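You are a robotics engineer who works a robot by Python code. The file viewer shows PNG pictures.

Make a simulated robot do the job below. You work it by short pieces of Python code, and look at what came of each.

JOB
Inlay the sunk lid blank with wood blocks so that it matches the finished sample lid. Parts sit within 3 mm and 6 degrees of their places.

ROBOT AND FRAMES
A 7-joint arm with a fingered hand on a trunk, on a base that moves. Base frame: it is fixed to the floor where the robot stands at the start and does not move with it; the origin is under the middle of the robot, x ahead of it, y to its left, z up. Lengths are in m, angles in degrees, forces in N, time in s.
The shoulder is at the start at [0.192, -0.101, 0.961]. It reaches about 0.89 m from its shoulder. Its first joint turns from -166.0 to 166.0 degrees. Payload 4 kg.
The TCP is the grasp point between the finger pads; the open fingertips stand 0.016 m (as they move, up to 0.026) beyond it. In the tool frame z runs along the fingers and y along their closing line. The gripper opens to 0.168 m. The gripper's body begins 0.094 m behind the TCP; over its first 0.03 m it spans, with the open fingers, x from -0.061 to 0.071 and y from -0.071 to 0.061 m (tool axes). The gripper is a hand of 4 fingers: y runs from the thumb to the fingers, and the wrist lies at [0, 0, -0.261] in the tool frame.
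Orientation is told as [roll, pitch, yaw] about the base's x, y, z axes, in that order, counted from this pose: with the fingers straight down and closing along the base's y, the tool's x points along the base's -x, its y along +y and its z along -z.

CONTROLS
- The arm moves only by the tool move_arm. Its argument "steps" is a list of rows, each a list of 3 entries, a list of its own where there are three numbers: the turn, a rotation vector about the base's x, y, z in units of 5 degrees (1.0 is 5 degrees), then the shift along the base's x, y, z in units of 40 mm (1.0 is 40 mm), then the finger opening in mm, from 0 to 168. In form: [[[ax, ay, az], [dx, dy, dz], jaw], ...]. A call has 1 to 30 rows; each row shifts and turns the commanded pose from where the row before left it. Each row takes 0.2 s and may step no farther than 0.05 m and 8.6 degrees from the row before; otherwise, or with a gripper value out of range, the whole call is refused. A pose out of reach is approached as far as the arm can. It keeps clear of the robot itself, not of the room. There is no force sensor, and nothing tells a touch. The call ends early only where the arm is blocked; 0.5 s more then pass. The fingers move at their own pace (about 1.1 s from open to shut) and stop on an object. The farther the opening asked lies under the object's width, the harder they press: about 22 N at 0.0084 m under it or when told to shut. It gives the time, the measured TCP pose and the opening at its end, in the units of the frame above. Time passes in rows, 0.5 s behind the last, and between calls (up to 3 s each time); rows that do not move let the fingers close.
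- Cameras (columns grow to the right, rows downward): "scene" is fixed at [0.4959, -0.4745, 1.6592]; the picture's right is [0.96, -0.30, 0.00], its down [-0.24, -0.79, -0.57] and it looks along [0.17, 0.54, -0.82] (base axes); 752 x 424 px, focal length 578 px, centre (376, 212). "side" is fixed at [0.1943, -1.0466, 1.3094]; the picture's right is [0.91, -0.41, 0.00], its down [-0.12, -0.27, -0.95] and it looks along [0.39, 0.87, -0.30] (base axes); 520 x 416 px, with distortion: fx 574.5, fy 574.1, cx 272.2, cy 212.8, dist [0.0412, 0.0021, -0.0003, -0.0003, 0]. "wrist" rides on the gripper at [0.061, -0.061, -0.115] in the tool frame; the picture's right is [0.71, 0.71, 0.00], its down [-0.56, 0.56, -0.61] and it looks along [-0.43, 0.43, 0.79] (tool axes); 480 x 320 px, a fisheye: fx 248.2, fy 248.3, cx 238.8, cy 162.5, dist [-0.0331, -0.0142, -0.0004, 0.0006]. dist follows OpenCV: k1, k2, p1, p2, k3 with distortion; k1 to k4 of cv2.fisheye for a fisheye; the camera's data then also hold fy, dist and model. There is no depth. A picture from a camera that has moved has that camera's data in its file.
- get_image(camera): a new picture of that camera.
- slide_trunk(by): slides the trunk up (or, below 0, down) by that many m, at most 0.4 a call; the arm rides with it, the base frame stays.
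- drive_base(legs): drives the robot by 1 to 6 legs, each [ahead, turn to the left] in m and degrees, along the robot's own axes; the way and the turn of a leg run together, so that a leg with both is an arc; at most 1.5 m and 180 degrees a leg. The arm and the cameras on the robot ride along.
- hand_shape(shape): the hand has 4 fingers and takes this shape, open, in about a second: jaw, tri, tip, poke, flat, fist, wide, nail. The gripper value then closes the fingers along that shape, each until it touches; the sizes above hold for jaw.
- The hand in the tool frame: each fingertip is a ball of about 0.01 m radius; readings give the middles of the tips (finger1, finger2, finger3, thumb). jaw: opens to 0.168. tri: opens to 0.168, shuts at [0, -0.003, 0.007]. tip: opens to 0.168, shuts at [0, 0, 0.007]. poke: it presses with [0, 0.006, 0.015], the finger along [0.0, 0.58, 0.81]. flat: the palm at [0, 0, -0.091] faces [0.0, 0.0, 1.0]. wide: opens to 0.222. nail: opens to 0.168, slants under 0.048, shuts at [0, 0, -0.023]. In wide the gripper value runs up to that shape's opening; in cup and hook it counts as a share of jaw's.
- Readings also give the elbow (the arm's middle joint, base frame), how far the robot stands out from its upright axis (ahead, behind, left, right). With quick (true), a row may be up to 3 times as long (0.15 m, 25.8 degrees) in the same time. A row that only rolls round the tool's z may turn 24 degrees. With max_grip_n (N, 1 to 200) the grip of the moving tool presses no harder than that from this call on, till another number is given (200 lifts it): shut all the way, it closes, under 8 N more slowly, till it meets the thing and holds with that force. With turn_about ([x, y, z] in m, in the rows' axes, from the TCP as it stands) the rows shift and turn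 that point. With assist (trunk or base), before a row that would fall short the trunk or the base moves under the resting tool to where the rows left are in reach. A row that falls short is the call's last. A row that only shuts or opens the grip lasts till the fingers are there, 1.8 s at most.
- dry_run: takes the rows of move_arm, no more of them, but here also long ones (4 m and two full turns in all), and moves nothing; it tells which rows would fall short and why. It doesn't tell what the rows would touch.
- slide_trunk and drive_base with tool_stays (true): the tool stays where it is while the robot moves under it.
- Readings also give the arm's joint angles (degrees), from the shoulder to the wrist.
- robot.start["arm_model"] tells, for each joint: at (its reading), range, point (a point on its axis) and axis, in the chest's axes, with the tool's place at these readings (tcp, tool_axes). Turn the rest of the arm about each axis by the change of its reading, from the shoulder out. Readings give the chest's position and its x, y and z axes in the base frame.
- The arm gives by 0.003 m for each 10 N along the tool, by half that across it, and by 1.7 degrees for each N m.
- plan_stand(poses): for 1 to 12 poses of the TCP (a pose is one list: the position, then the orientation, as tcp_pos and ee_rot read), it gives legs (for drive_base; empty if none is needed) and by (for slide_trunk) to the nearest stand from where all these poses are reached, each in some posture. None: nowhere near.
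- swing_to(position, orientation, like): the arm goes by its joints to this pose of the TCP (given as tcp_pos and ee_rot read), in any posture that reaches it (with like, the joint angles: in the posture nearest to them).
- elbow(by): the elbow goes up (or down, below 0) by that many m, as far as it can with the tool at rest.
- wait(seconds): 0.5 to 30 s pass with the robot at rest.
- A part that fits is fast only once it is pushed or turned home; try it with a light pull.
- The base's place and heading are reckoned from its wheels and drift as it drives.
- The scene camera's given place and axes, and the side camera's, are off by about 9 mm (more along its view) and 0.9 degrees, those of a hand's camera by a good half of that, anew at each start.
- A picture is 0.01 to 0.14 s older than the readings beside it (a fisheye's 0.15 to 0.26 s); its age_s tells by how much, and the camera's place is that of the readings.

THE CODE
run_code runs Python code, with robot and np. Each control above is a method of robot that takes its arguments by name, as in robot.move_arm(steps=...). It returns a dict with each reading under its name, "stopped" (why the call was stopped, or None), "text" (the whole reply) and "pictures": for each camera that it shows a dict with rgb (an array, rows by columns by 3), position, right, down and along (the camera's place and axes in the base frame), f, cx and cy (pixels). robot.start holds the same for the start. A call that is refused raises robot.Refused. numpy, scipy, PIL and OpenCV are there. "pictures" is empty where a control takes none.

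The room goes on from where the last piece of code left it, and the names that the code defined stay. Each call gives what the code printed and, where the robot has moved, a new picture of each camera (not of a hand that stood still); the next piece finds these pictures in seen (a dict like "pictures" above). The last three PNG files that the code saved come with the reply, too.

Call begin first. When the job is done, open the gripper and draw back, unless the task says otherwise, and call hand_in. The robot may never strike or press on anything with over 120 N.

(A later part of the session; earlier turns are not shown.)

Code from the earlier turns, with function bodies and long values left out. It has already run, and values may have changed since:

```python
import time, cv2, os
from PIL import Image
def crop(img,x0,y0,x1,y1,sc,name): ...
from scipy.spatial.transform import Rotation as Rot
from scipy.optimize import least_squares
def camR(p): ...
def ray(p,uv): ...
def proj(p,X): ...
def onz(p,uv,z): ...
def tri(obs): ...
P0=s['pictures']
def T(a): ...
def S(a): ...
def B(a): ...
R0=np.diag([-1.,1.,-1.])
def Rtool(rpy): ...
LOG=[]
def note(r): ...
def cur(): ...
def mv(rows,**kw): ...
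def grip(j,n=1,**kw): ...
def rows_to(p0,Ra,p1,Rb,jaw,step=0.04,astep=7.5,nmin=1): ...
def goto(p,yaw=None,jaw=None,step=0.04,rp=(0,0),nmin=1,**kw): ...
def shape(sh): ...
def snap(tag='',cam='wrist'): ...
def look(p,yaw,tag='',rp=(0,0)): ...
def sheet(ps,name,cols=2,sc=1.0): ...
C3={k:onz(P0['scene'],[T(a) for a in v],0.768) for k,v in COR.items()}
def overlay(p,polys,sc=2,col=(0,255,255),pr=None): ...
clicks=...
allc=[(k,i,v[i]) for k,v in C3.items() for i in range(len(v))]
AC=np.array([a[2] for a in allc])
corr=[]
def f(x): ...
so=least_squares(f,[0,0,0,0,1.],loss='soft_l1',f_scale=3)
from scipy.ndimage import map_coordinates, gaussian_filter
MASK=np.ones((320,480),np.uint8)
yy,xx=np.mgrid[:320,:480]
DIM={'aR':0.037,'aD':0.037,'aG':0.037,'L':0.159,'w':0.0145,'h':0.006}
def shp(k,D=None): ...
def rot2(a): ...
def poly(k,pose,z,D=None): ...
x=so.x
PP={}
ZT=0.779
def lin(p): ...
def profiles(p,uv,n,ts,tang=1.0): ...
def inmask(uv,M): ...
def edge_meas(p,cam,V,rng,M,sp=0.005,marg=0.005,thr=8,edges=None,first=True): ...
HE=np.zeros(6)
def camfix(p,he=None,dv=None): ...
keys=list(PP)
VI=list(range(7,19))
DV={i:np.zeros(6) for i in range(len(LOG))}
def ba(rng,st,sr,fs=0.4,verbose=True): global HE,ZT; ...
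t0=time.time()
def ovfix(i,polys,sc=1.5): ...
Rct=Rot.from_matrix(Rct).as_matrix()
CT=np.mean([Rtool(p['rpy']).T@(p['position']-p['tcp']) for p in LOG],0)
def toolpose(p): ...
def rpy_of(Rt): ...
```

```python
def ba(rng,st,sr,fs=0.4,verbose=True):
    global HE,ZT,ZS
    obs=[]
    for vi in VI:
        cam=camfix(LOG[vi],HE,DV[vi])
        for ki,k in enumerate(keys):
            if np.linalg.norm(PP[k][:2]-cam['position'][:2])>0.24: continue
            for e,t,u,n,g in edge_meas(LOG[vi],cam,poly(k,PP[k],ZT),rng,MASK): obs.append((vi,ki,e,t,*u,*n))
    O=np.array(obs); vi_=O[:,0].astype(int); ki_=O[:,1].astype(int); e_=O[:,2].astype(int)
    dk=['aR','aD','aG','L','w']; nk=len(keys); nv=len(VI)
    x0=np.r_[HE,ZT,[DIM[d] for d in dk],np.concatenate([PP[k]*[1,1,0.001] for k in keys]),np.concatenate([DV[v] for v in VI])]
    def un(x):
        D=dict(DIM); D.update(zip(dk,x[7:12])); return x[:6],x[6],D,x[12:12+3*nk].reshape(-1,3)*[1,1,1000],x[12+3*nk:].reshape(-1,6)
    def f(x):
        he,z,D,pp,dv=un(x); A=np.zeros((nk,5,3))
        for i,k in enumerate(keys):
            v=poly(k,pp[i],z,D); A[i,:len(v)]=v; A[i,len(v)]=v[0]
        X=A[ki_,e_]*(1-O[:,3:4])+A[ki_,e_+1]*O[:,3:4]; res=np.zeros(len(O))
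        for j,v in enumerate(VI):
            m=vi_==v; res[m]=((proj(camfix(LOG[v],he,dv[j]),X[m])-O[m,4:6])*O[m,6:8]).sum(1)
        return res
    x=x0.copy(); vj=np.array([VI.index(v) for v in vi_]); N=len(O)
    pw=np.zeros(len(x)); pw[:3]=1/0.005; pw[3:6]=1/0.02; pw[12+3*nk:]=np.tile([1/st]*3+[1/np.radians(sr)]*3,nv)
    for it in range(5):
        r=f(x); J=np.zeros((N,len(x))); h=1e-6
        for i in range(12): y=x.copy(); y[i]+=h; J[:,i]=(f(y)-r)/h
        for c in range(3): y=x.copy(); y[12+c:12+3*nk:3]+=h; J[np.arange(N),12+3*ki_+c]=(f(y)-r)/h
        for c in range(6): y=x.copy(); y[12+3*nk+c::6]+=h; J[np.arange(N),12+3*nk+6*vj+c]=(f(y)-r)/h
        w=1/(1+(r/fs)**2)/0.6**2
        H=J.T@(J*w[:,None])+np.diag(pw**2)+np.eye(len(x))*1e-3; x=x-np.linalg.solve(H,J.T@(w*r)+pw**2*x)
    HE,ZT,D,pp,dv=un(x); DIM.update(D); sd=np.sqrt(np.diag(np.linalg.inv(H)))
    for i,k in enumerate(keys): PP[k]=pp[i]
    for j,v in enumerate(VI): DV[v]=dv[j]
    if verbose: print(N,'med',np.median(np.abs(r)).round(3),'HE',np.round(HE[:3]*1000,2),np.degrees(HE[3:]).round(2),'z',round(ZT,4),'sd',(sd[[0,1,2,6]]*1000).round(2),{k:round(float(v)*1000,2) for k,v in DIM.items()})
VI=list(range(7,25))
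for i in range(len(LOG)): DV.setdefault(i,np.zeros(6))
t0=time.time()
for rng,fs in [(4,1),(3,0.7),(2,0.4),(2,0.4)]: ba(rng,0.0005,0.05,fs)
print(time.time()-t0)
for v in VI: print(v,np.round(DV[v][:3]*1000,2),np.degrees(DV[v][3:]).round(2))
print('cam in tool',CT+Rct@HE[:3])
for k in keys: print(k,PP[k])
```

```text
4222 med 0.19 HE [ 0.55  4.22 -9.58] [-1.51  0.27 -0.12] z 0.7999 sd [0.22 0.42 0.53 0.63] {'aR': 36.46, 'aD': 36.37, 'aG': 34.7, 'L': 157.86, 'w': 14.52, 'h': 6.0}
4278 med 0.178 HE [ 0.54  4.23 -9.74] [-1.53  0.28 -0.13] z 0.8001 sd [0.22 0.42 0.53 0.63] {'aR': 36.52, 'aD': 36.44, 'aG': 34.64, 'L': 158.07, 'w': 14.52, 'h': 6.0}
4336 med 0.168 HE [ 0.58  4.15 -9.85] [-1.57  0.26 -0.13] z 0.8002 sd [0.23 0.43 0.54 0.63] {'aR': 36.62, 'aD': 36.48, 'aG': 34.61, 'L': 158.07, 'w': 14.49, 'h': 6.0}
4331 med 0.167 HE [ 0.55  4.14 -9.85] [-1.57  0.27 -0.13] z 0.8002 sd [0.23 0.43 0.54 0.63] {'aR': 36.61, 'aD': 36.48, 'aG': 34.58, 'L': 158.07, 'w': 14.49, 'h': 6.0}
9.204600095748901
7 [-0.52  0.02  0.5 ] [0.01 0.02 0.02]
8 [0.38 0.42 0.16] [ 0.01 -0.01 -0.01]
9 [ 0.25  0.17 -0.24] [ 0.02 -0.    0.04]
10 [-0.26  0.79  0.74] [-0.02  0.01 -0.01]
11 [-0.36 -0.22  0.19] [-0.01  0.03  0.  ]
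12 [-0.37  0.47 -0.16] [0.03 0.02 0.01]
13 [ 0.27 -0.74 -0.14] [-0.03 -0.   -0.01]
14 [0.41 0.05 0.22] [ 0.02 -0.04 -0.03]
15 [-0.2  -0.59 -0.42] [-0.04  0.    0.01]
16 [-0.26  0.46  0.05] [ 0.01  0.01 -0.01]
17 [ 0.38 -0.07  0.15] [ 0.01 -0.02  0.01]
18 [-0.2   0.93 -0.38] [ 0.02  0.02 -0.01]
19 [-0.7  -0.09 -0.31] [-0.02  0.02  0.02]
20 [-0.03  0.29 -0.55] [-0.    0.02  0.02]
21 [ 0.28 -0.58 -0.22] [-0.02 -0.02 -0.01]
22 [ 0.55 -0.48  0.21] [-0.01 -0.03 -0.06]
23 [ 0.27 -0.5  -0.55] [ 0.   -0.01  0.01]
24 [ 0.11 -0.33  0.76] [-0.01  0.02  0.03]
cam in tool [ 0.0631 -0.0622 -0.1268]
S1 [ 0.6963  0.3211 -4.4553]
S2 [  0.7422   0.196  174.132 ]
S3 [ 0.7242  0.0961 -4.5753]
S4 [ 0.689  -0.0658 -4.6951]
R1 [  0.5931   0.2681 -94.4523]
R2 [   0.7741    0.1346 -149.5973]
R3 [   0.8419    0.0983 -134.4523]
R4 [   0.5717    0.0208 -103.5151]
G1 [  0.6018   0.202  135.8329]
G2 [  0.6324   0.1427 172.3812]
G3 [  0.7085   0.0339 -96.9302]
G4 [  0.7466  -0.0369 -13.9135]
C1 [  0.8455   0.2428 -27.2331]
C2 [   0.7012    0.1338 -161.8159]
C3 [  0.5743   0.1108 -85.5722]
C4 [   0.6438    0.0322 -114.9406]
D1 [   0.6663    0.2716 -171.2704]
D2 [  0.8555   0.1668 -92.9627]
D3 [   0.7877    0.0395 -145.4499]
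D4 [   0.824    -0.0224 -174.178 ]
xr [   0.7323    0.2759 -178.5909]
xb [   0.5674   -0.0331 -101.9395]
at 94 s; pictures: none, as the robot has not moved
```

```python
def fitcam(p,he0,objs,M,rngs=((3,1),(2,0.5),(2,0.3)),prior=(0.02,0.03),**kw):
    he=he0.copy()
    for rng,fs in rngs:
        cam=camfix(p,he); X=[];U=[];Nn=[]
        for V in objs:
            for e,t,u,n,g in edge_meas(p,cam,V,rng,M,**kw): X.append(V[e]*(1-t)+V[(e+1)%len(V)]*t);U.append(u);Nn.append(n)
        X,U,Nn=map(np.array,(X,U,Nn))
        so=least_squares(lambda h:np.r_[((proj(camfix(p,h),X)-U)*Nn).sum(1),h[:3]/prior[0]*.3,h[3:]/prior[1]*.3],he,loss='cauchy',f_scale=fs,x_scale=0.001); he=so.x
    print(len(X),np.median(np.abs(so.fun)),he[:3]*1000,np.degrees(he[3:])); return he
Ps=dict(P0['scene']); X=[];U=[]
for k in keys:
    V=poly(k,PP[k],ZT); X.append(V.mean(0)); U.append(proj(Ps,C3[k].mean(0))[0])
so=least_squares(lambda h:np.r_[(proj(camfix(Ps,h),X)-U).ravel(),h[:3]/0.02,h[3:]/0.03],np.zeros(6),x_scale=0.001); print(so.x,np.abs(so.fun).mean())
HS=fitcam(Ps,so.x,[poly(k,PP[k],ZT) for k in keys if k!='R4'],np.ones((424,752),np.uint8),rngs=((1.5,0.5),(1.5,0.3)))
CS=camfix(Ps,HS)
lidpx=[B((215,310)),B((727,208)),B((890,735))]
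# wrist view 0: inner corner near (224,175); view 5
for z in (0.82,0.83,0.84): 
    print(z,onz(CS,lidpx,z).ravel(), onz(camfix(LOG[0]),[(224,176),(353,103)],z).ravel())
sheet([LOG[i] for i in (0,2,3,5)],'s.png',2,2)
```

```text
[-0.0032 -0.0007 -0.0025 -0.0026 -0.0013 -0.0013] 0.15184287001879304
619 0.1427411357214763 [-4.4619 -3.4301 -2.61  ] [-0.3289  0.0181 -0.0137]
0.82 [ 0.576  -0.1321  0.82    0.7401 -0.1471  0.82    0.723  -0.3116  0.82  ] [ 0.7367 -0.1528  0.82    0.5782 -0.13    0.82  ]
0.83 [ 0.575  -0.1361  0.83    0.7372 -0.151   0.83    0.7202 -0.3135  0.83  ] [ 0.7297 -0.1588  0.83    0.5788 -0.1371  0.83  ]
0.84 [ 0.574  -0.1401  0.84    0.7342 -0.1548  0.84    0.7175 -0.3154  0.84  ] [ 0.7226 -0.1648  0.84    0.5795 -0.1443  0.84  ]
at 94 s; pictures: s.png
```

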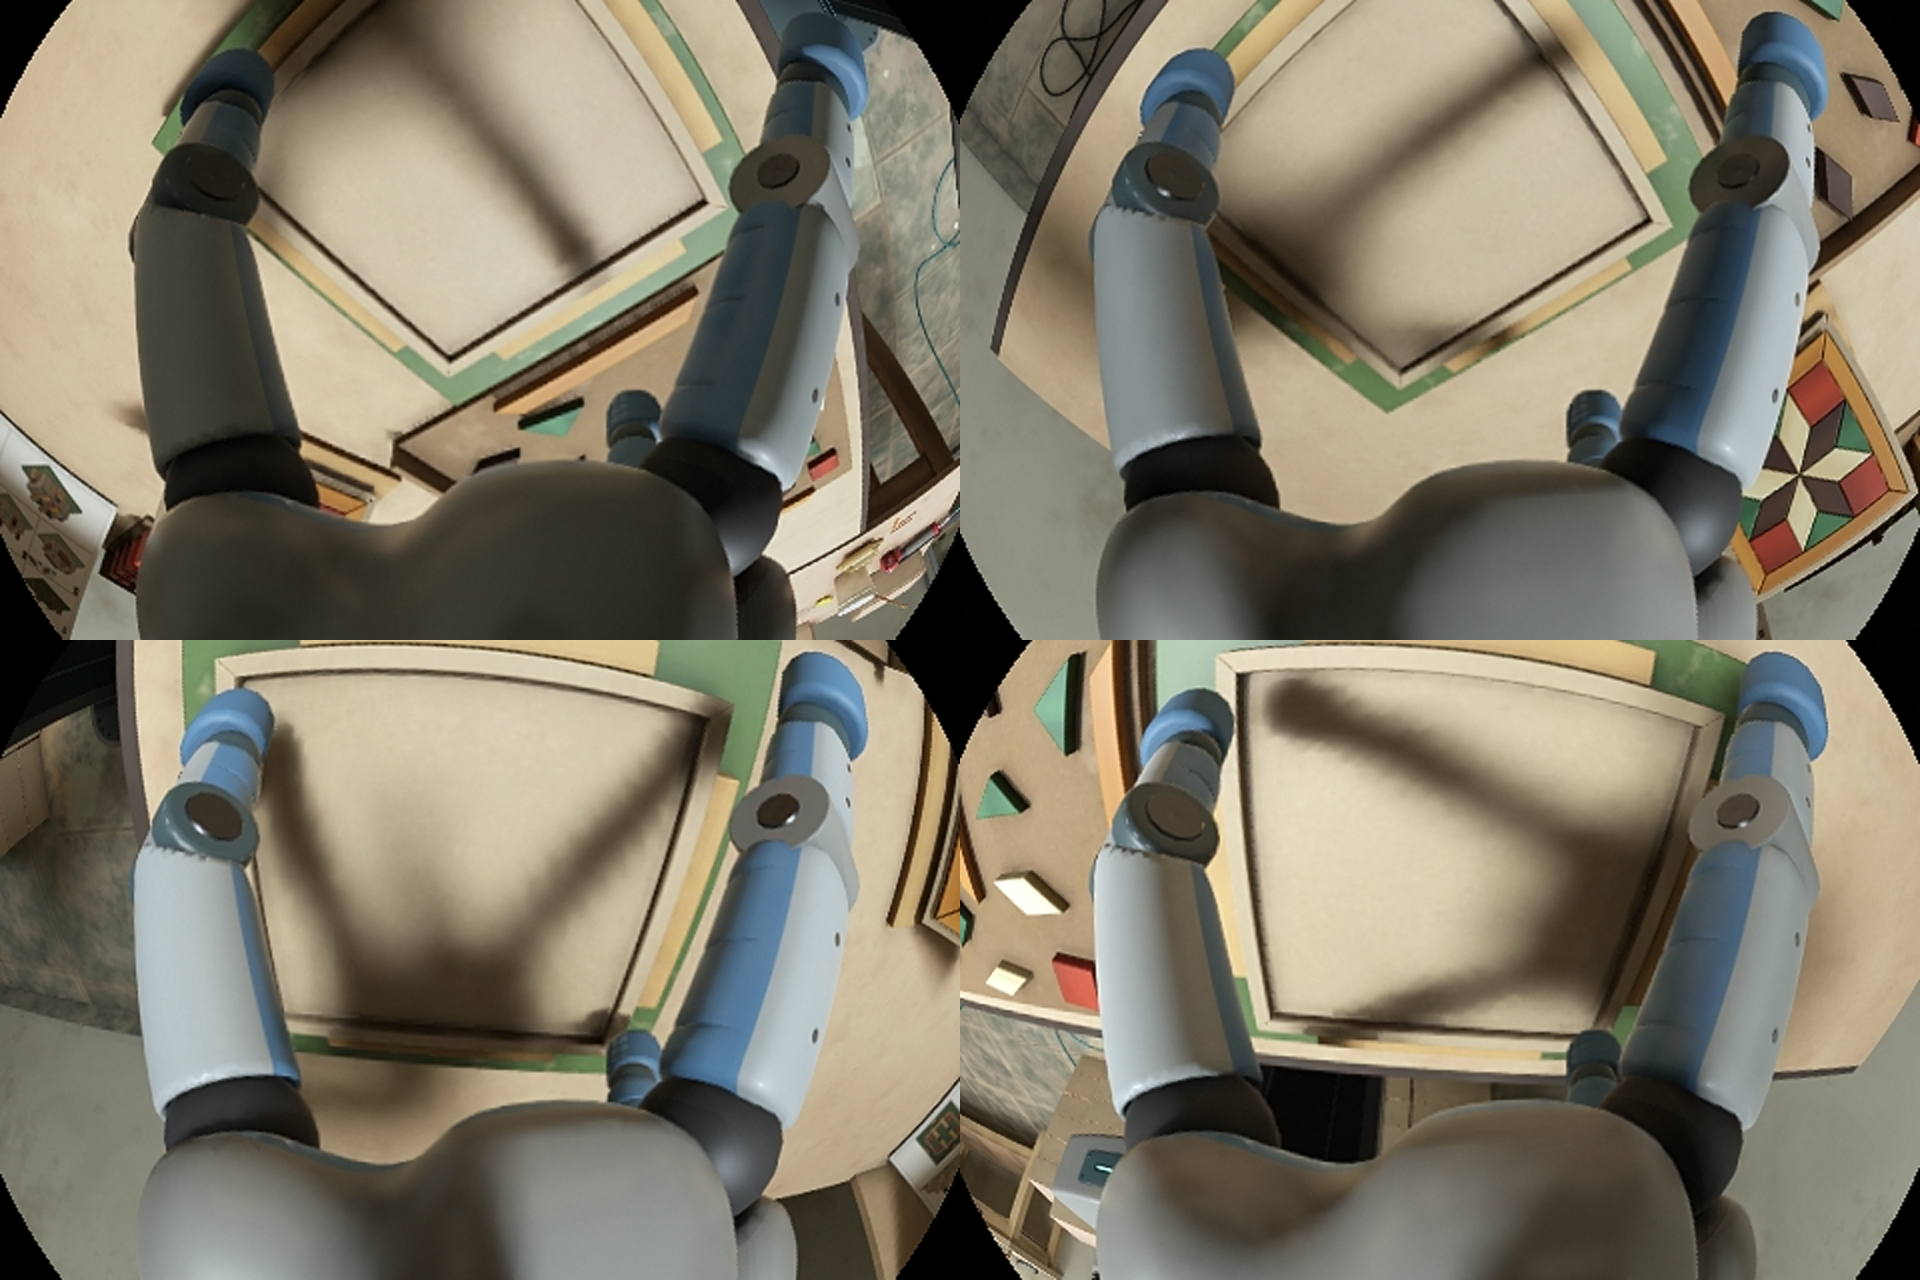

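```python
LID={'c':np.array([0.6495,-0.2235]),'yaw':-5.5,'in':0.163,'out':0.179,'z':0.824}
def sq(c,yaw,size,z):
    a=size/2; v=np.array([[a,a],[-a,a],[-a,-a],[a,-a]])@rot2(yaw).T+c; return np.c_[v,np.full(4,z)]
def ortho(p,cam,c,yaw,z,half,res=0.00025,halfy=None):
    halfy=halfy or half
    gx,gy=np.meshgrid(np.arange(-half,half,res)+res/2,-(np.arange(-halfy,halfy,res)+res/2))
    W=np.c_[gx.ravel(),gy.ravel()]@rot2(yaw).T+c
    uv=proj(cam,np.c_[W,np.full(len(W),z)]).astype(np.float32).reshape(*gx.shape,2)
    return cv2.remap(p['rgb'],uv[...,0],uv[...,1],cv2.INTER_CUBIC)
def drawo(im,polys,c,yaw,half,res=0.00025,col=(0,255,255),halfy=None):
    halfy=halfy or half
    for V in polys:
        l=(V[:,:2]-c)@rot2(yaw); uv=np.c_[(l[:,0]+half)/res-.5,(halfy-l[:,1])/res-.5]
        cv2.polylines(im,[np.round(uv*16).astype(np.int32)],True,col,1,cv2.LINE_AA,4)
    return im
ims=[]
for p,cam in [(Ps,CS)]+[(LOG[i],camfix(LOG[i])) for i in (0,2,3,4,5)]:
    im=ortho(p,cam,LID['c'],LID['yaw'],LID['z'],0.105,0.00035)
    ims.append(drawo(im,[sq(LID['c'],LID['yaw'],LID[k],0) for k in('in','out')],LID['c'],LID['yaw'],0.105,0.00035))
sheet(ims,'s.png',3)
```

```text
at 94 s; pictures: s.png
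```

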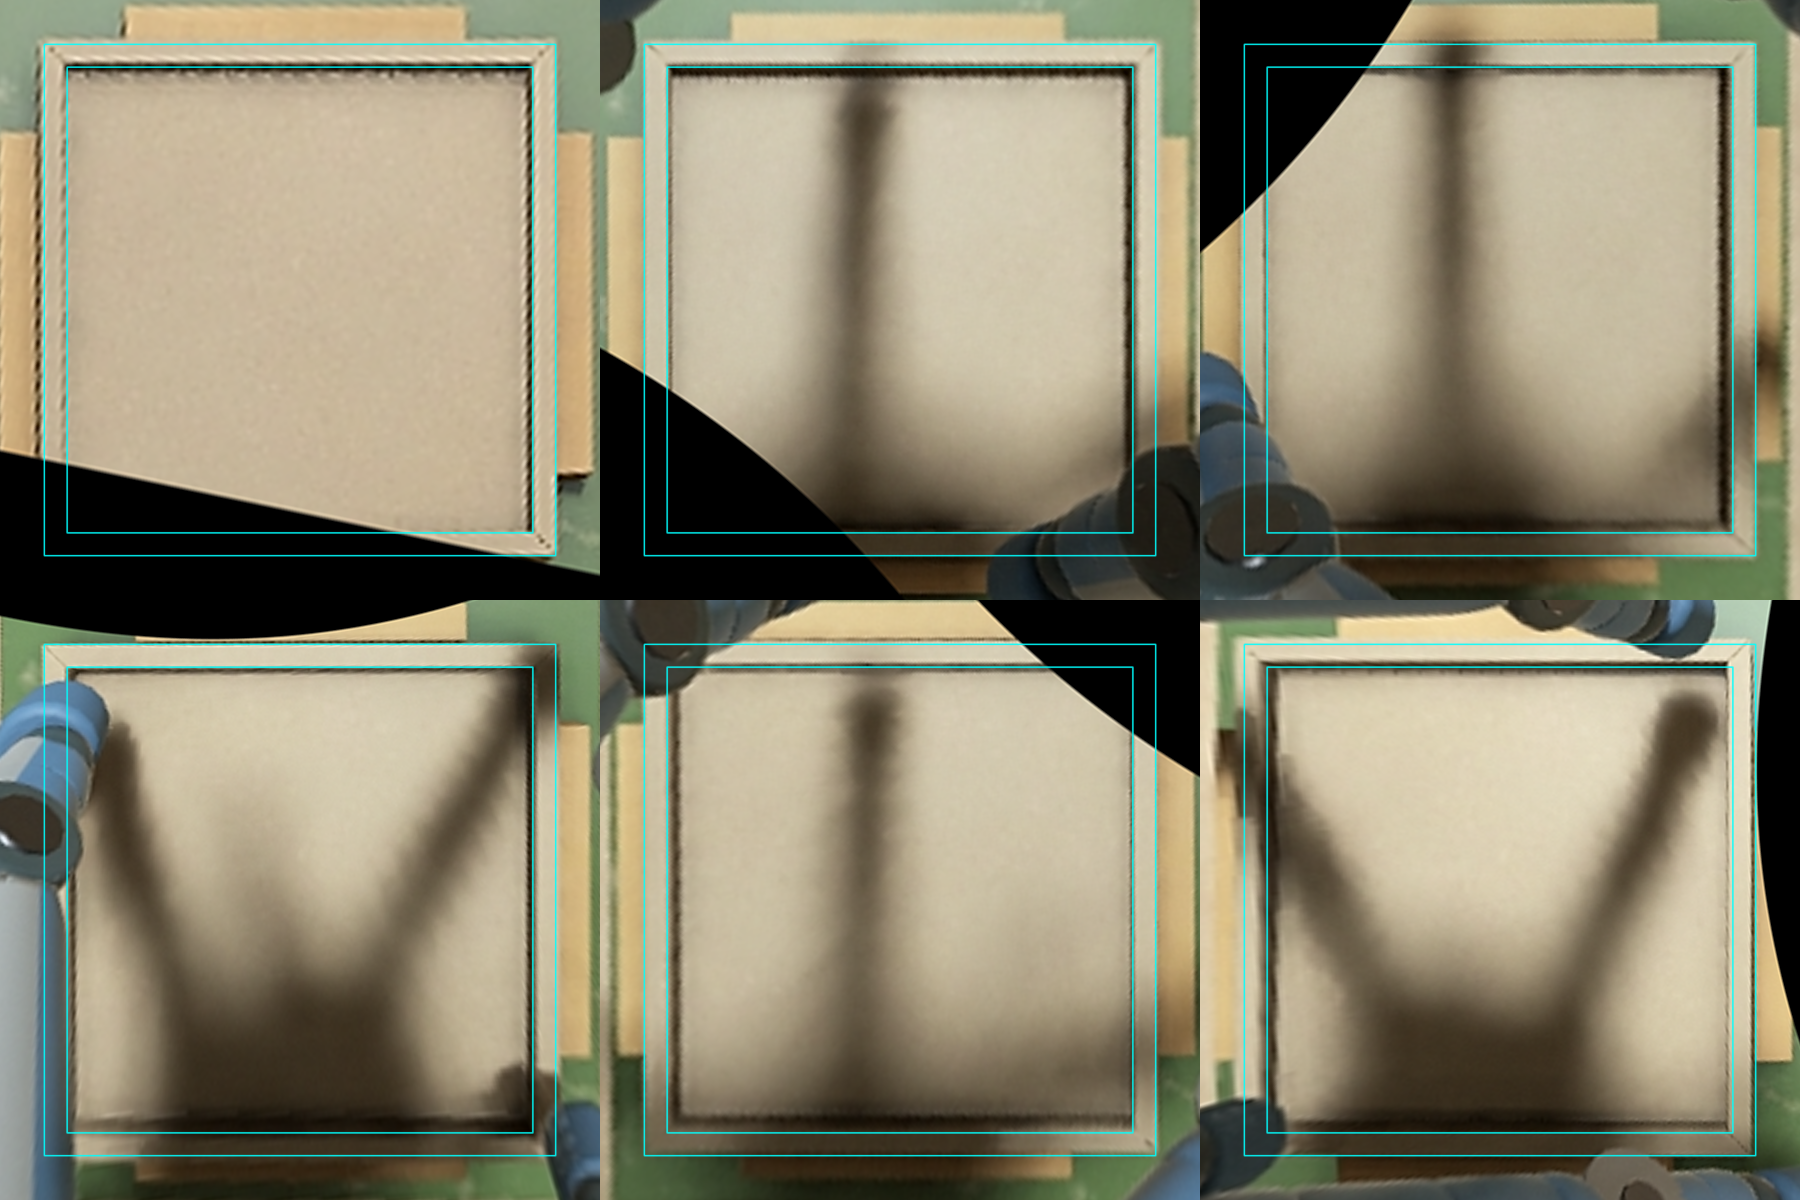

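```python
def fitlid(VL,rngs,st=0.0005,sr=0.05):
    for rng,fs in rngs:
        obs=[]
        for j,vi in enumerate(VL):
            cam=camfix(LOG[vi],HE,DV.setdefault(vi,np.zeros(6)))
            for w,V in enumerate([sq(LID['c'],LID['yaw'],LID['in'],LID['z'])[::-1],sq(LID['c'],LID['yaw'],LID['out'],LID['z'])]):
                for e,t,u,n,g in edge_meas(LOG[vi],cam,V,rng,MASK,sp=0.004,thr=8): obs.append((j,w,e,t,*u,*n))
        O=np.array(obs); I=O[:,:3].astype(int)
        def f(x):
            A=np.array([sq(x[:2],x[2]*1000,x[3],x[5])[::-1],sq(x[:2],x[2]*1000,x[4],x[5])])
            X=A[I[:,1],I[:,2]]*(1-O[:,3:4])+A[I[:,1],(I[:,2]+1)%4]*O[:,3:4]; res=np.zeros(len(O)); dv=x[6:].reshape(-1,6)
            for j,vi in enumerate(VL):
                m=I[:,0]==j; res[m]=((proj(camfix(LOG[vi],HE,dv[j]),X[m])-O[m,4:6])*O[m,6:8]).sum(1)
            res=np.sign(res)*fs*np.sqrt(np.log1p((res/fs)**2))/0.6
            return np.r_[res,(dv[:,:3]/st).ravel(),(dv[:,3:]/np.radians(sr)).ravel()]
        so=least_squares(f,np.r_[LID['c'],LID['yaw']/1000,LID['in'],LID['out'],LID['z'],np.concatenate([DV[v] for v in VL])],x_scale=0.001,max_nfev=15)
        x=so.x; LID.update({'c':x[:2],'yaw':x[2]*1000,'in':x[3],'out':x[4],'z':x[5]})
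        for j,vi in enumerate(VL): DV[vi]=x[6+6*j:12+6*j]
        print(len(O),np.median(np.abs(so.fun[:len(O)]))*.6,LID)
fitlid(list(range(7)),[(3,1),(2.5,0.6),(2,0.4),(1.5,0.3)])
for v in range(7): print(v,np.round(DV[v][:3]*1000,2),np.degrees(DV[v][3:]).round(2))
ims=[]
for i in (0,1,2,4,5,6):
    im=ortho(LOG[i],camfix(LOG[i],HE,DV[i]),LID['c'],LID['yaw'],LID['z'],0.105,0.00035)
    ims.append(drawo(im,[sq(LID['c'],LID['yaw'],LID[k],0) for k in('in','out')],LID['c'],LID['yaw'],0.105,0.00035))
sheet(ims,'s.png',3)
```

```text
1455 0.20789886789025552 {'c': array([ 0.6494, -0.2226]), 'yaw': np.float64(-5.438200309556412), 'in': np.float64(0.16255328970178762), 'out': np.float64(0.17852277337959876), 'z': np.float64(0.8253857226573906)}
1485 0.19634984933525557 {'c': array([ 0.6494, -0.2226]), 'yaw': np.float64(-5.421973056036959), 'in': np.float64(0.16254167080056187), 'out': np.float64(0.17848321038571988), 'z': np.float64(0.8254218731948825)}
1513 0.18882457851104884 {'c': array([ 0.6494, -0.2226]), 'yaw': np.float64(-5.425719555207931), 'in': np.float64(0.16255472895609205), 'out': np.float64(0.17847291032806192), 'z': np.float64(0.8254382794068468)}
1523 0.17556496459895796 {'c': array([ 0.6494, -0.2226]), 'yaw': np.float64(-5.425658738585966), 'in': np.float64(0.1625728979547091), 'out': np.float64(0.17847675080868275), 'z': np.float64(0.8254494278446705)}
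0 [-0.37  0.69 -0.14] [0.01 0.01 0.02]
1 [ 0.1  -0.12  0.23] [-0.01 -0.03  0.02]
2 [ 1.03  0.11 -0.18] [ 0.02 -0.05 -0.01]
3 [-0.29  0.51 -0.63] [ 0.03  0.01 -0.02]
4 [-0.72 -0.39  1.01] [-0.01  0.05 -0.01]
5 [ 0.76 -0.33 -0.58] [-0.01 -0.02  0.03]
6 [-0.5  -0.47  0.29] [-0.02  0.04  0.  ]
at 94 s; pictures: s.png
```

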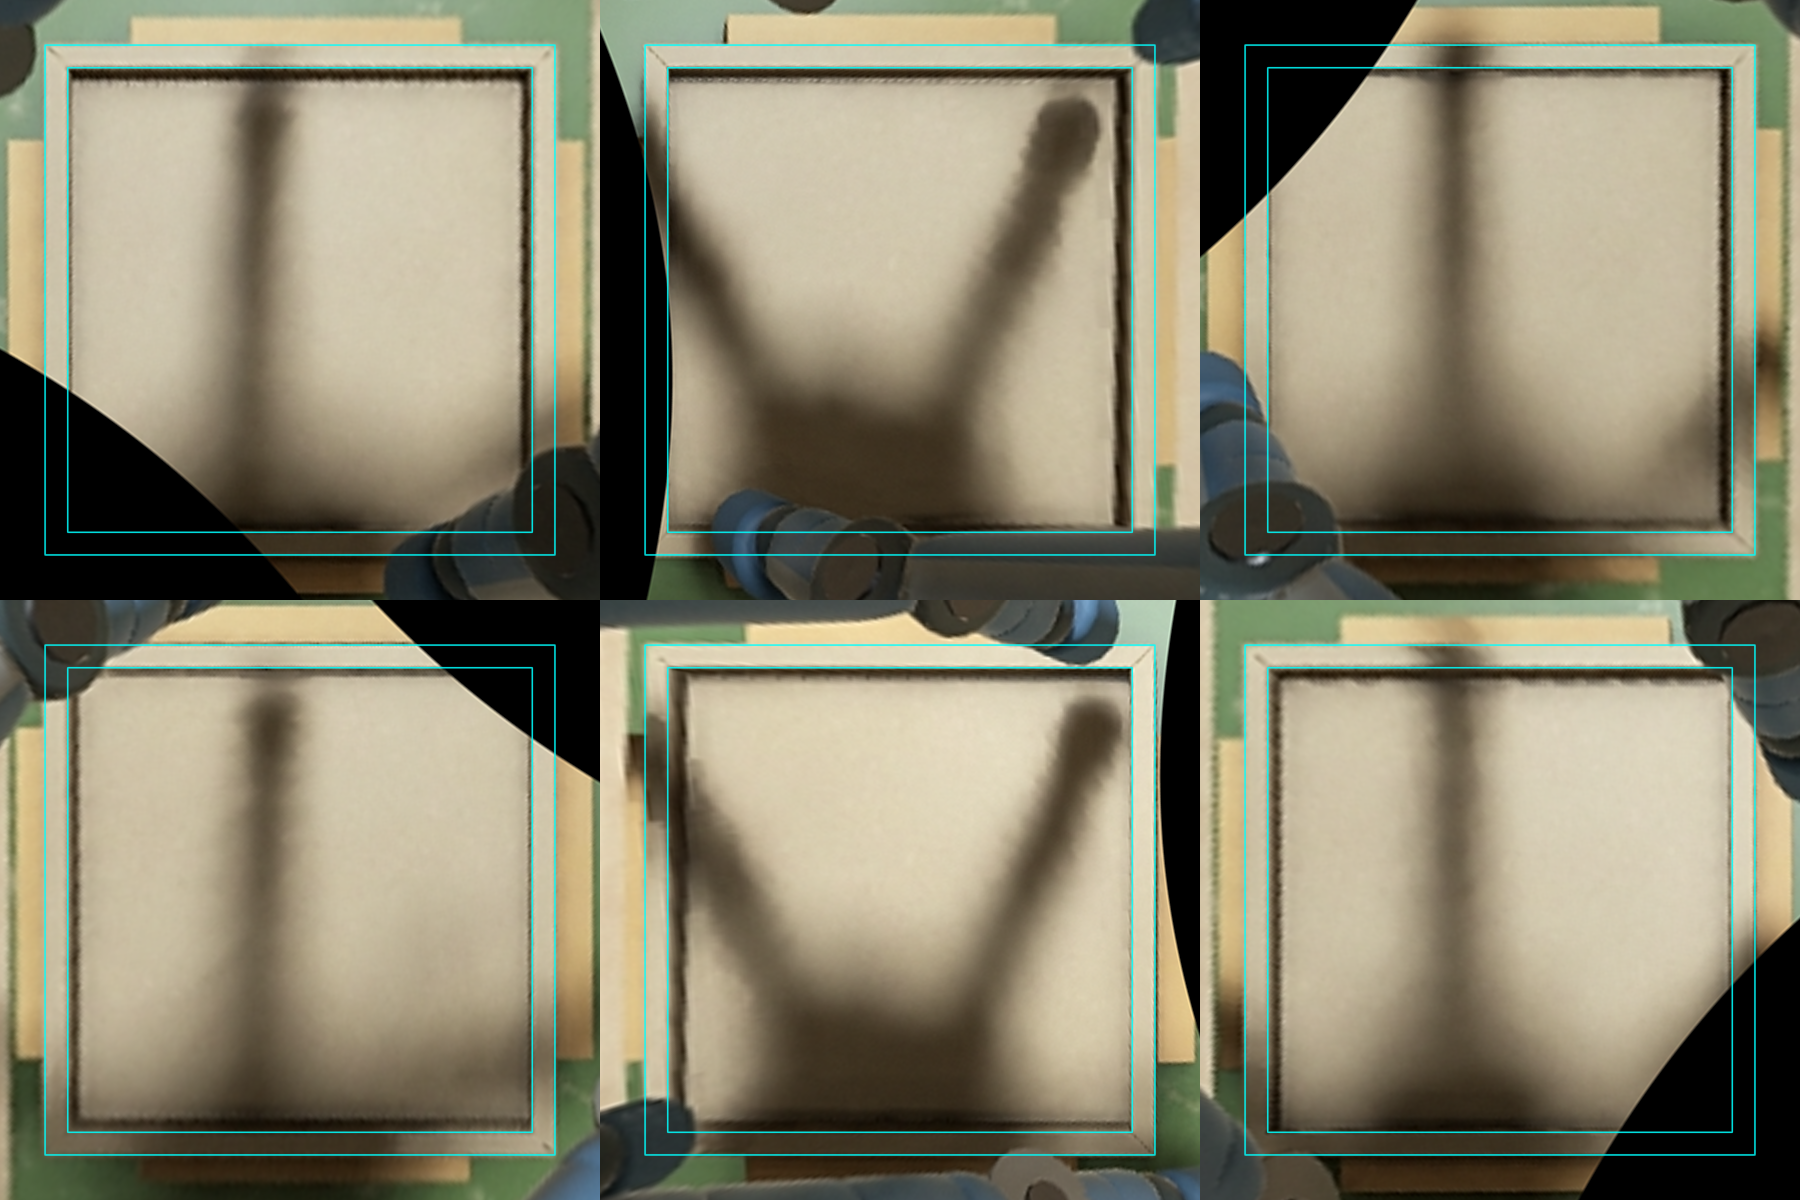

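```python
def zprofile(p,cam,A,Bq,dz,t=(0.25,0.75)):
    X=A+np.linspace(*t,25)[:,None]*(Bq-A); im=p['rgb'].astype(np.float32); out=[]
    for d in dz:
        uv=proj(cam,X+[0,0,d]); out.append([map_coordinates(im[...,c],[uv[:,1],uv[:,0]],order=1).mean() for c in range(3)])
    return np.array(out)
dz=np.arange(0.003,-0.0121,-0.0005)
import PIL.ImageDraw as ID
rowsim=[];res=[]
for vi in range(7,19):
    cam=camfix(LOG[vi],HE,DV[vi])
    for k in keys:
        V=poly(k,PP[k],ZT)
        for e in range(len(V)):
            A,Bq=V[e],V[(e+1)%len(V)]; d=(Bq-A)/np.linalg.norm(Bq-A); o=np.array([d[1],-d[0],0]); m=(A+Bq)/2
            if np.linalg.norm(Bq-A)<0.03: continue
            v=cam['position']-m
            if v@o<0.1 or not inmask(proj(cam,[A,Bq,A-[0,0,.012],Bq-[0,0,.012]]),MASK).all(): continue
            pf=zprofile(LOG[vi],cam,A,Bq,dz); res.append((vi,k,pf)); rowsim.append(pf)
im=np.array(rowsim).transpose(1,0,2).astype(np.uint8); im=cv2.resize(im,None,fx=12,fy=16,interpolation=cv2.INTER_NEAREST)
for zz in (0,-0.004,-0.006,-0.008): im[int((0.003-zz)/0.0005*16+8),::3]=(0,255,255)
rowsim=[]
V=sq(LID['c'],LID['yaw'],LID['in'],LID['z'])
for vi in range(7):
    cam=camfix(LOG[vi],HE,DV[vi])
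    for e in range(4):
        A,Bq=V[e],V[(e+1)%4]; d=(Bq-A)/np.linalg.norm(Bq-A); o=-np.array([d[1],-d[0],0]); m=(A+Bq)/2
        if (cam['position']-m)@o>0.1: rowsim.append(zprofile(LOG[vi],cam,A,Bq,dz,(0.35,0.65)))
im2=np.array(rowsim).transpose(1,0,2).astype(np.uint8); im2=cv2.resize(im2,None,fx=24,fy=16,interpolation=cv2.INTER_NEAREST)
for zz in (0,-0.004,-0.006,-0.008): im2[int((0.003-zz)/0.0005*16+8),::3]=(0,255,255)
Image.fromarray(np.hstack([im,np.zeros((im.shape[0],20,3),np.uint8),im2])).save('s.png')
src=np.float32([(160,432),(458,825),(875,503),(505,102)]); src=(src+.5)/5-.5+[520,160]
Hh=cv2.getPerspectiveTransform(src.astype(np.float32),np.float32([(50,850),(850,850),(850,50),(50,50)]))
Image.fromarray(cv2.warpPerspective(Ps['rgb'],Hh,(900,900),flags=cv2.INTER_CUBIC)).save('sample.png')
```

```text
at 94 s; pictures: s.png, sample.png
```

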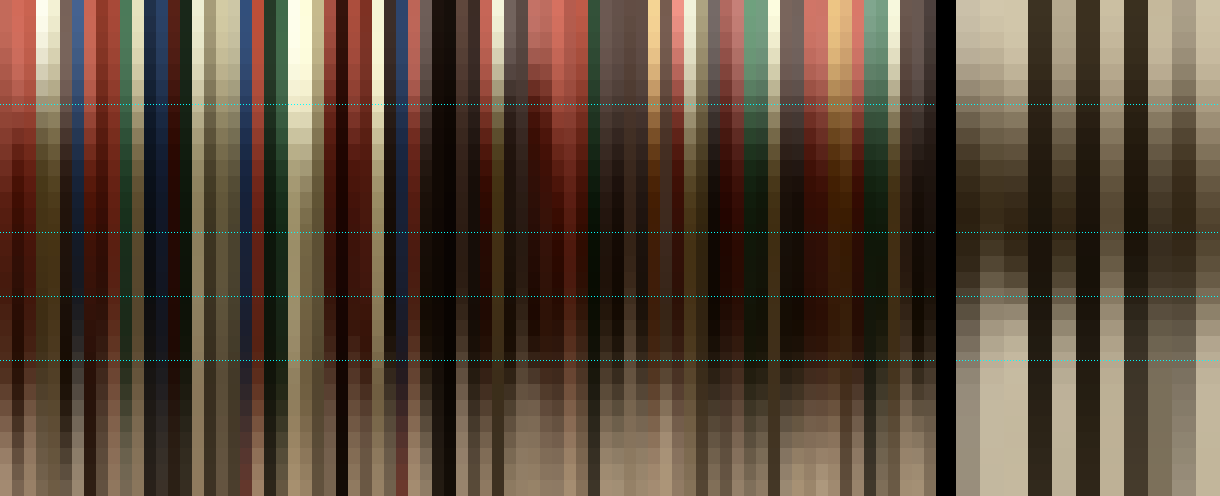

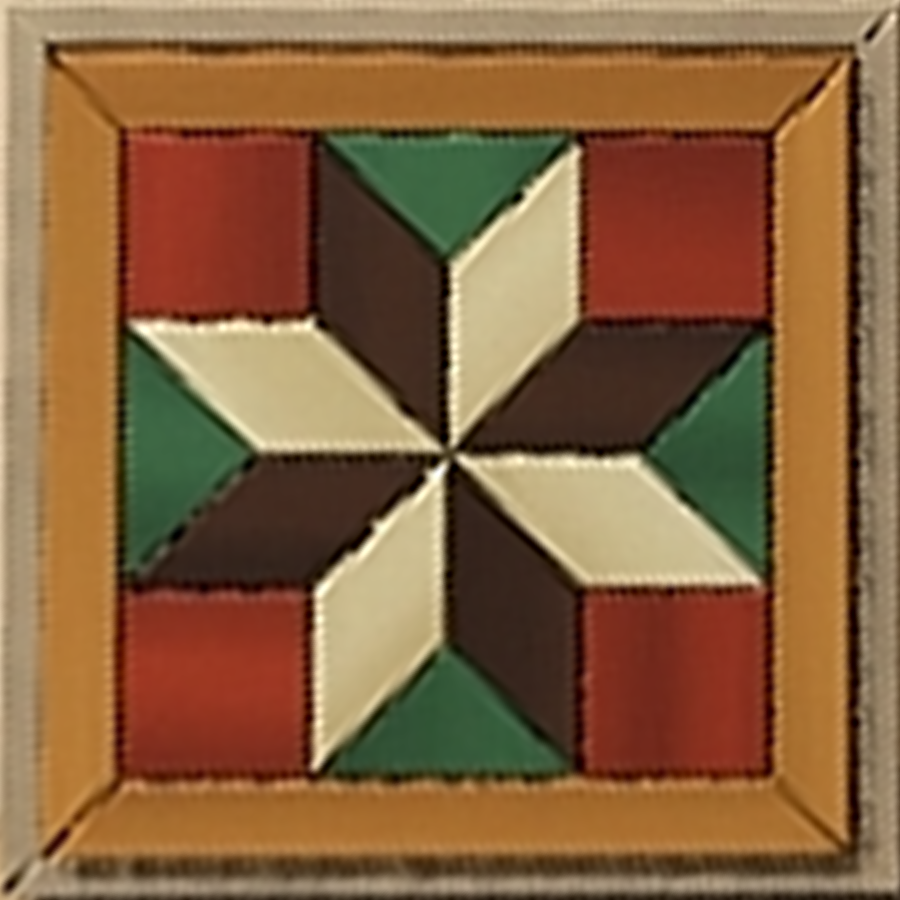

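```python
ZTR=ZT-0.008; ZF=LID['z']-0.005
cam=camfix(LOG[12],HE,DV[12])
print('rail bottom (wrist)',onz(cam,[(178,232),(340,135)],ZTR))
print('rail top scene',[tri([(CS,T((962,727))),(cam,(179,232))])])
print('rail inner bottom scene',onz(CS,[T((665,62)),T((953,755))],ZTR))
for z in (0.805,0.81,0.815): print('rail top',z,onz(CS,[T((668,35)),T((960,728)),T((970,725))],z).ravel())
print('box bottom',onz(CS,[(486,134),(439,55),(593,110)],ZTR-0.004))
print('box top',onz(CS,[(493,102),(443,21),(606,73)],0.86))
def SM(a): return (520+(a[0]+.5)/5-.5,160+(a[1]+.5)/5-.5)
print('sample base',onz(CS,[SM((45,450)),SM((410,935)),SM((753,760))],ZTR))
print('green top',[onz(CS,[B((88,228)),B((780,97))],z) for z in (0.81,)])
im=ortho(Ps,CS,np.array([0.78,0.04]),0,ZT,0.3,0.0005,0.4)
drawo(im,[poly(k,PP[k],ZT) for k in keys],np.array([0.78,0.04]),0,0.3,0.0005,halfy=0.4)
for gx in np.arange(0.5,1.08,0.05): cv2.line(im,(int((gx-0.48)/0.0005),0),(int((gx-0.48)/0.0005),12),(255,0,0),1); cv2.putText(im,f'{gx:.2f}',(int((gx-0.48)/0.0005)-15,28),0,0.5,(255,0,0))
for gy in np.arange(-0.35,0.43,0.05): cv2.putText(im,f'- {gy:.2f}',(0,int((0.44-gy)/0.0005)+5),0,0.5,(255,255,0))
Image.fromarray(im).save('s.png')
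```

```text
rail bottom (wrist) [[ 0.8716 -0.111   0.7922]
 [ 0.8892  0.146   0.7922]]
rail top scene [(array([ 0.8637, -0.093 ,  0.805 ]), [array([-0.3,  0.2]), array([0.3, 0.3])])]
rail inner bottom scene [[ 0.8914  0.3208  0.7922]
 [ 0.8604 -0.0983  0.7922]]
rail top 0.805 [ 0.894   0.327   0.805   0.8633 -0.093   0.805   0.868  -0.0929  0.805 ]
rail top 0.81 [ 0.8917  0.3224  0.81    0.8611 -0.0952  0.81    0.8658 -0.0951  0.81  ]
rail top 0.815 [ 0.8894  0.3177  0.815   0.859  -0.0974  0.815   0.8636 -0.0973  0.815 ]
box bottom [[0.9361 0.2118 0.7882]
 [0.9293 0.4608 0.7882]
 [1.175  0.2074 0.7882]]
box top [[0.9453 0.2276 0.86  ]
 [0.9403 0.4839 0.86  ]
 [1.1947 0.235  0.86  ]]
sample base [[ 0.8983 -0.0611  0.7922]
 [ 0.9307 -0.256   0.7922]
 [ 1.0676 -0.236   0.7922]]
green top [array([[ 0.5462, -0.0896,  0.81  ],
       [ 0.7745, -0.1119,  0.81  ]])]
at 94 s; pictures: s.png
```

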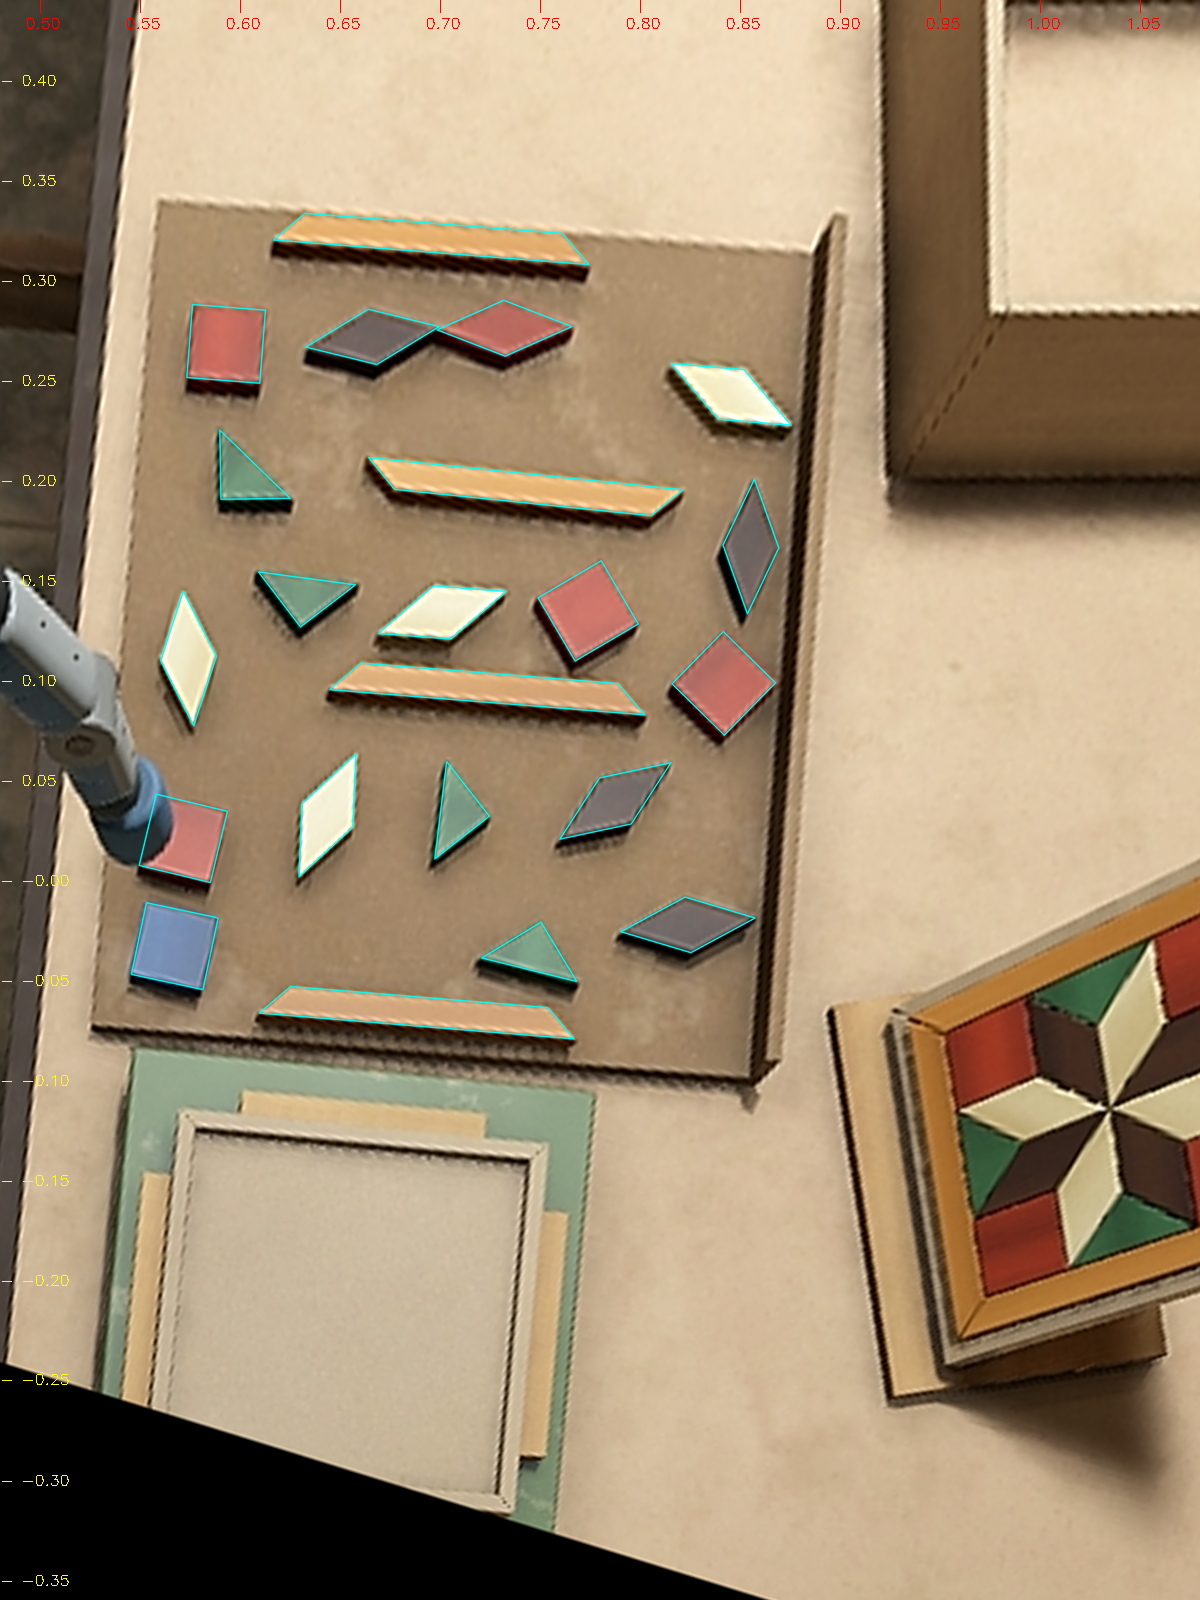

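```python
goto((0.62,-0.15,0.93),-114)
Rc_t=Rct@Rot.from_rotvec(HE[3:]).as_matrix(); pc_t=CT+Rct@HE[:3]
def toolcam(p): 
    q={k:p[k] for k in('f','cx','cy','fy','dist','model')}; q.update(position=pc_t,right=Rc_t[:,0],down=Rc_t[:,1],along=Rc_t[:,2]); return q
def circ(cam,c,r):
    v=c-cam['position']; D=np.linalg.norm(v); v=v/D; a=np.cross(v,[0.3,0.2,1]); a/=np.linalg.norm(a); b=np.cross(v,a)
    t=np.linspace(0,2*np.pi,24,endpoint=False); rr=r*np.sqrt(1-(r/D)**2)
    return c-v*r*r/D+rr*(np.cos(t)[:,None]*a+np.sin(t)[:,None]*b)
def tipview(p,sc=4,box=(150,90,340,235)):
    q=toolcam(p); q['rgb']=p['rgb']; im=overlay(q,[circ(q,np.array(p['tips'][i]),0.010) for i in(1,3)],sc)
    return im[box[1]*sc:box[3]*sc,box[0]*sc:box[2]*sc]
ims=[];sd=[]
for j in [46,36,26,16,26,36]:
    r=grip(j); r=note(robot.wait(seconds=0.5)); p=snap('air'); print(j,r['gripper_width'],r['fingertips'][1],r['fingertips'][3]); ims.append(tipview(p,3))
    if len(sd)<4: sd.append(robot.get_image(camera='side')['pictures']['side']['rgb'][160:310,210:380])
sheet(ims,'s.png',3); sheet(sd,'s2.png',2,4)
```

```text
46 0.0469 [-0.0006, 0.0322, 0.0073] [0.0003, -0.0333, 0.0068]
36 0.037 [-0.0003, 0.0268, 0.007] [0.0002, -0.0277, 0.0054]
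26 0.0272 [-0.0002, 0.0221, 0.0069] [-0.0004, -0.0229, 0.006]
16 0.0152 [-0.0003, 0.0173, 0.0068] [-0.0001, -0.0172, 0.007]
26 0.025 [-0.0003, 0.0231, 0.0071] [-0.0001, -0.0215, 0.0073]
36 0.0348 [-0.0007, 0.0266, 0.0076] [0.0003, -0.0273, 0.0067]
at 105 s; pictures: scene, wrist, side, s.png, s2.png
```

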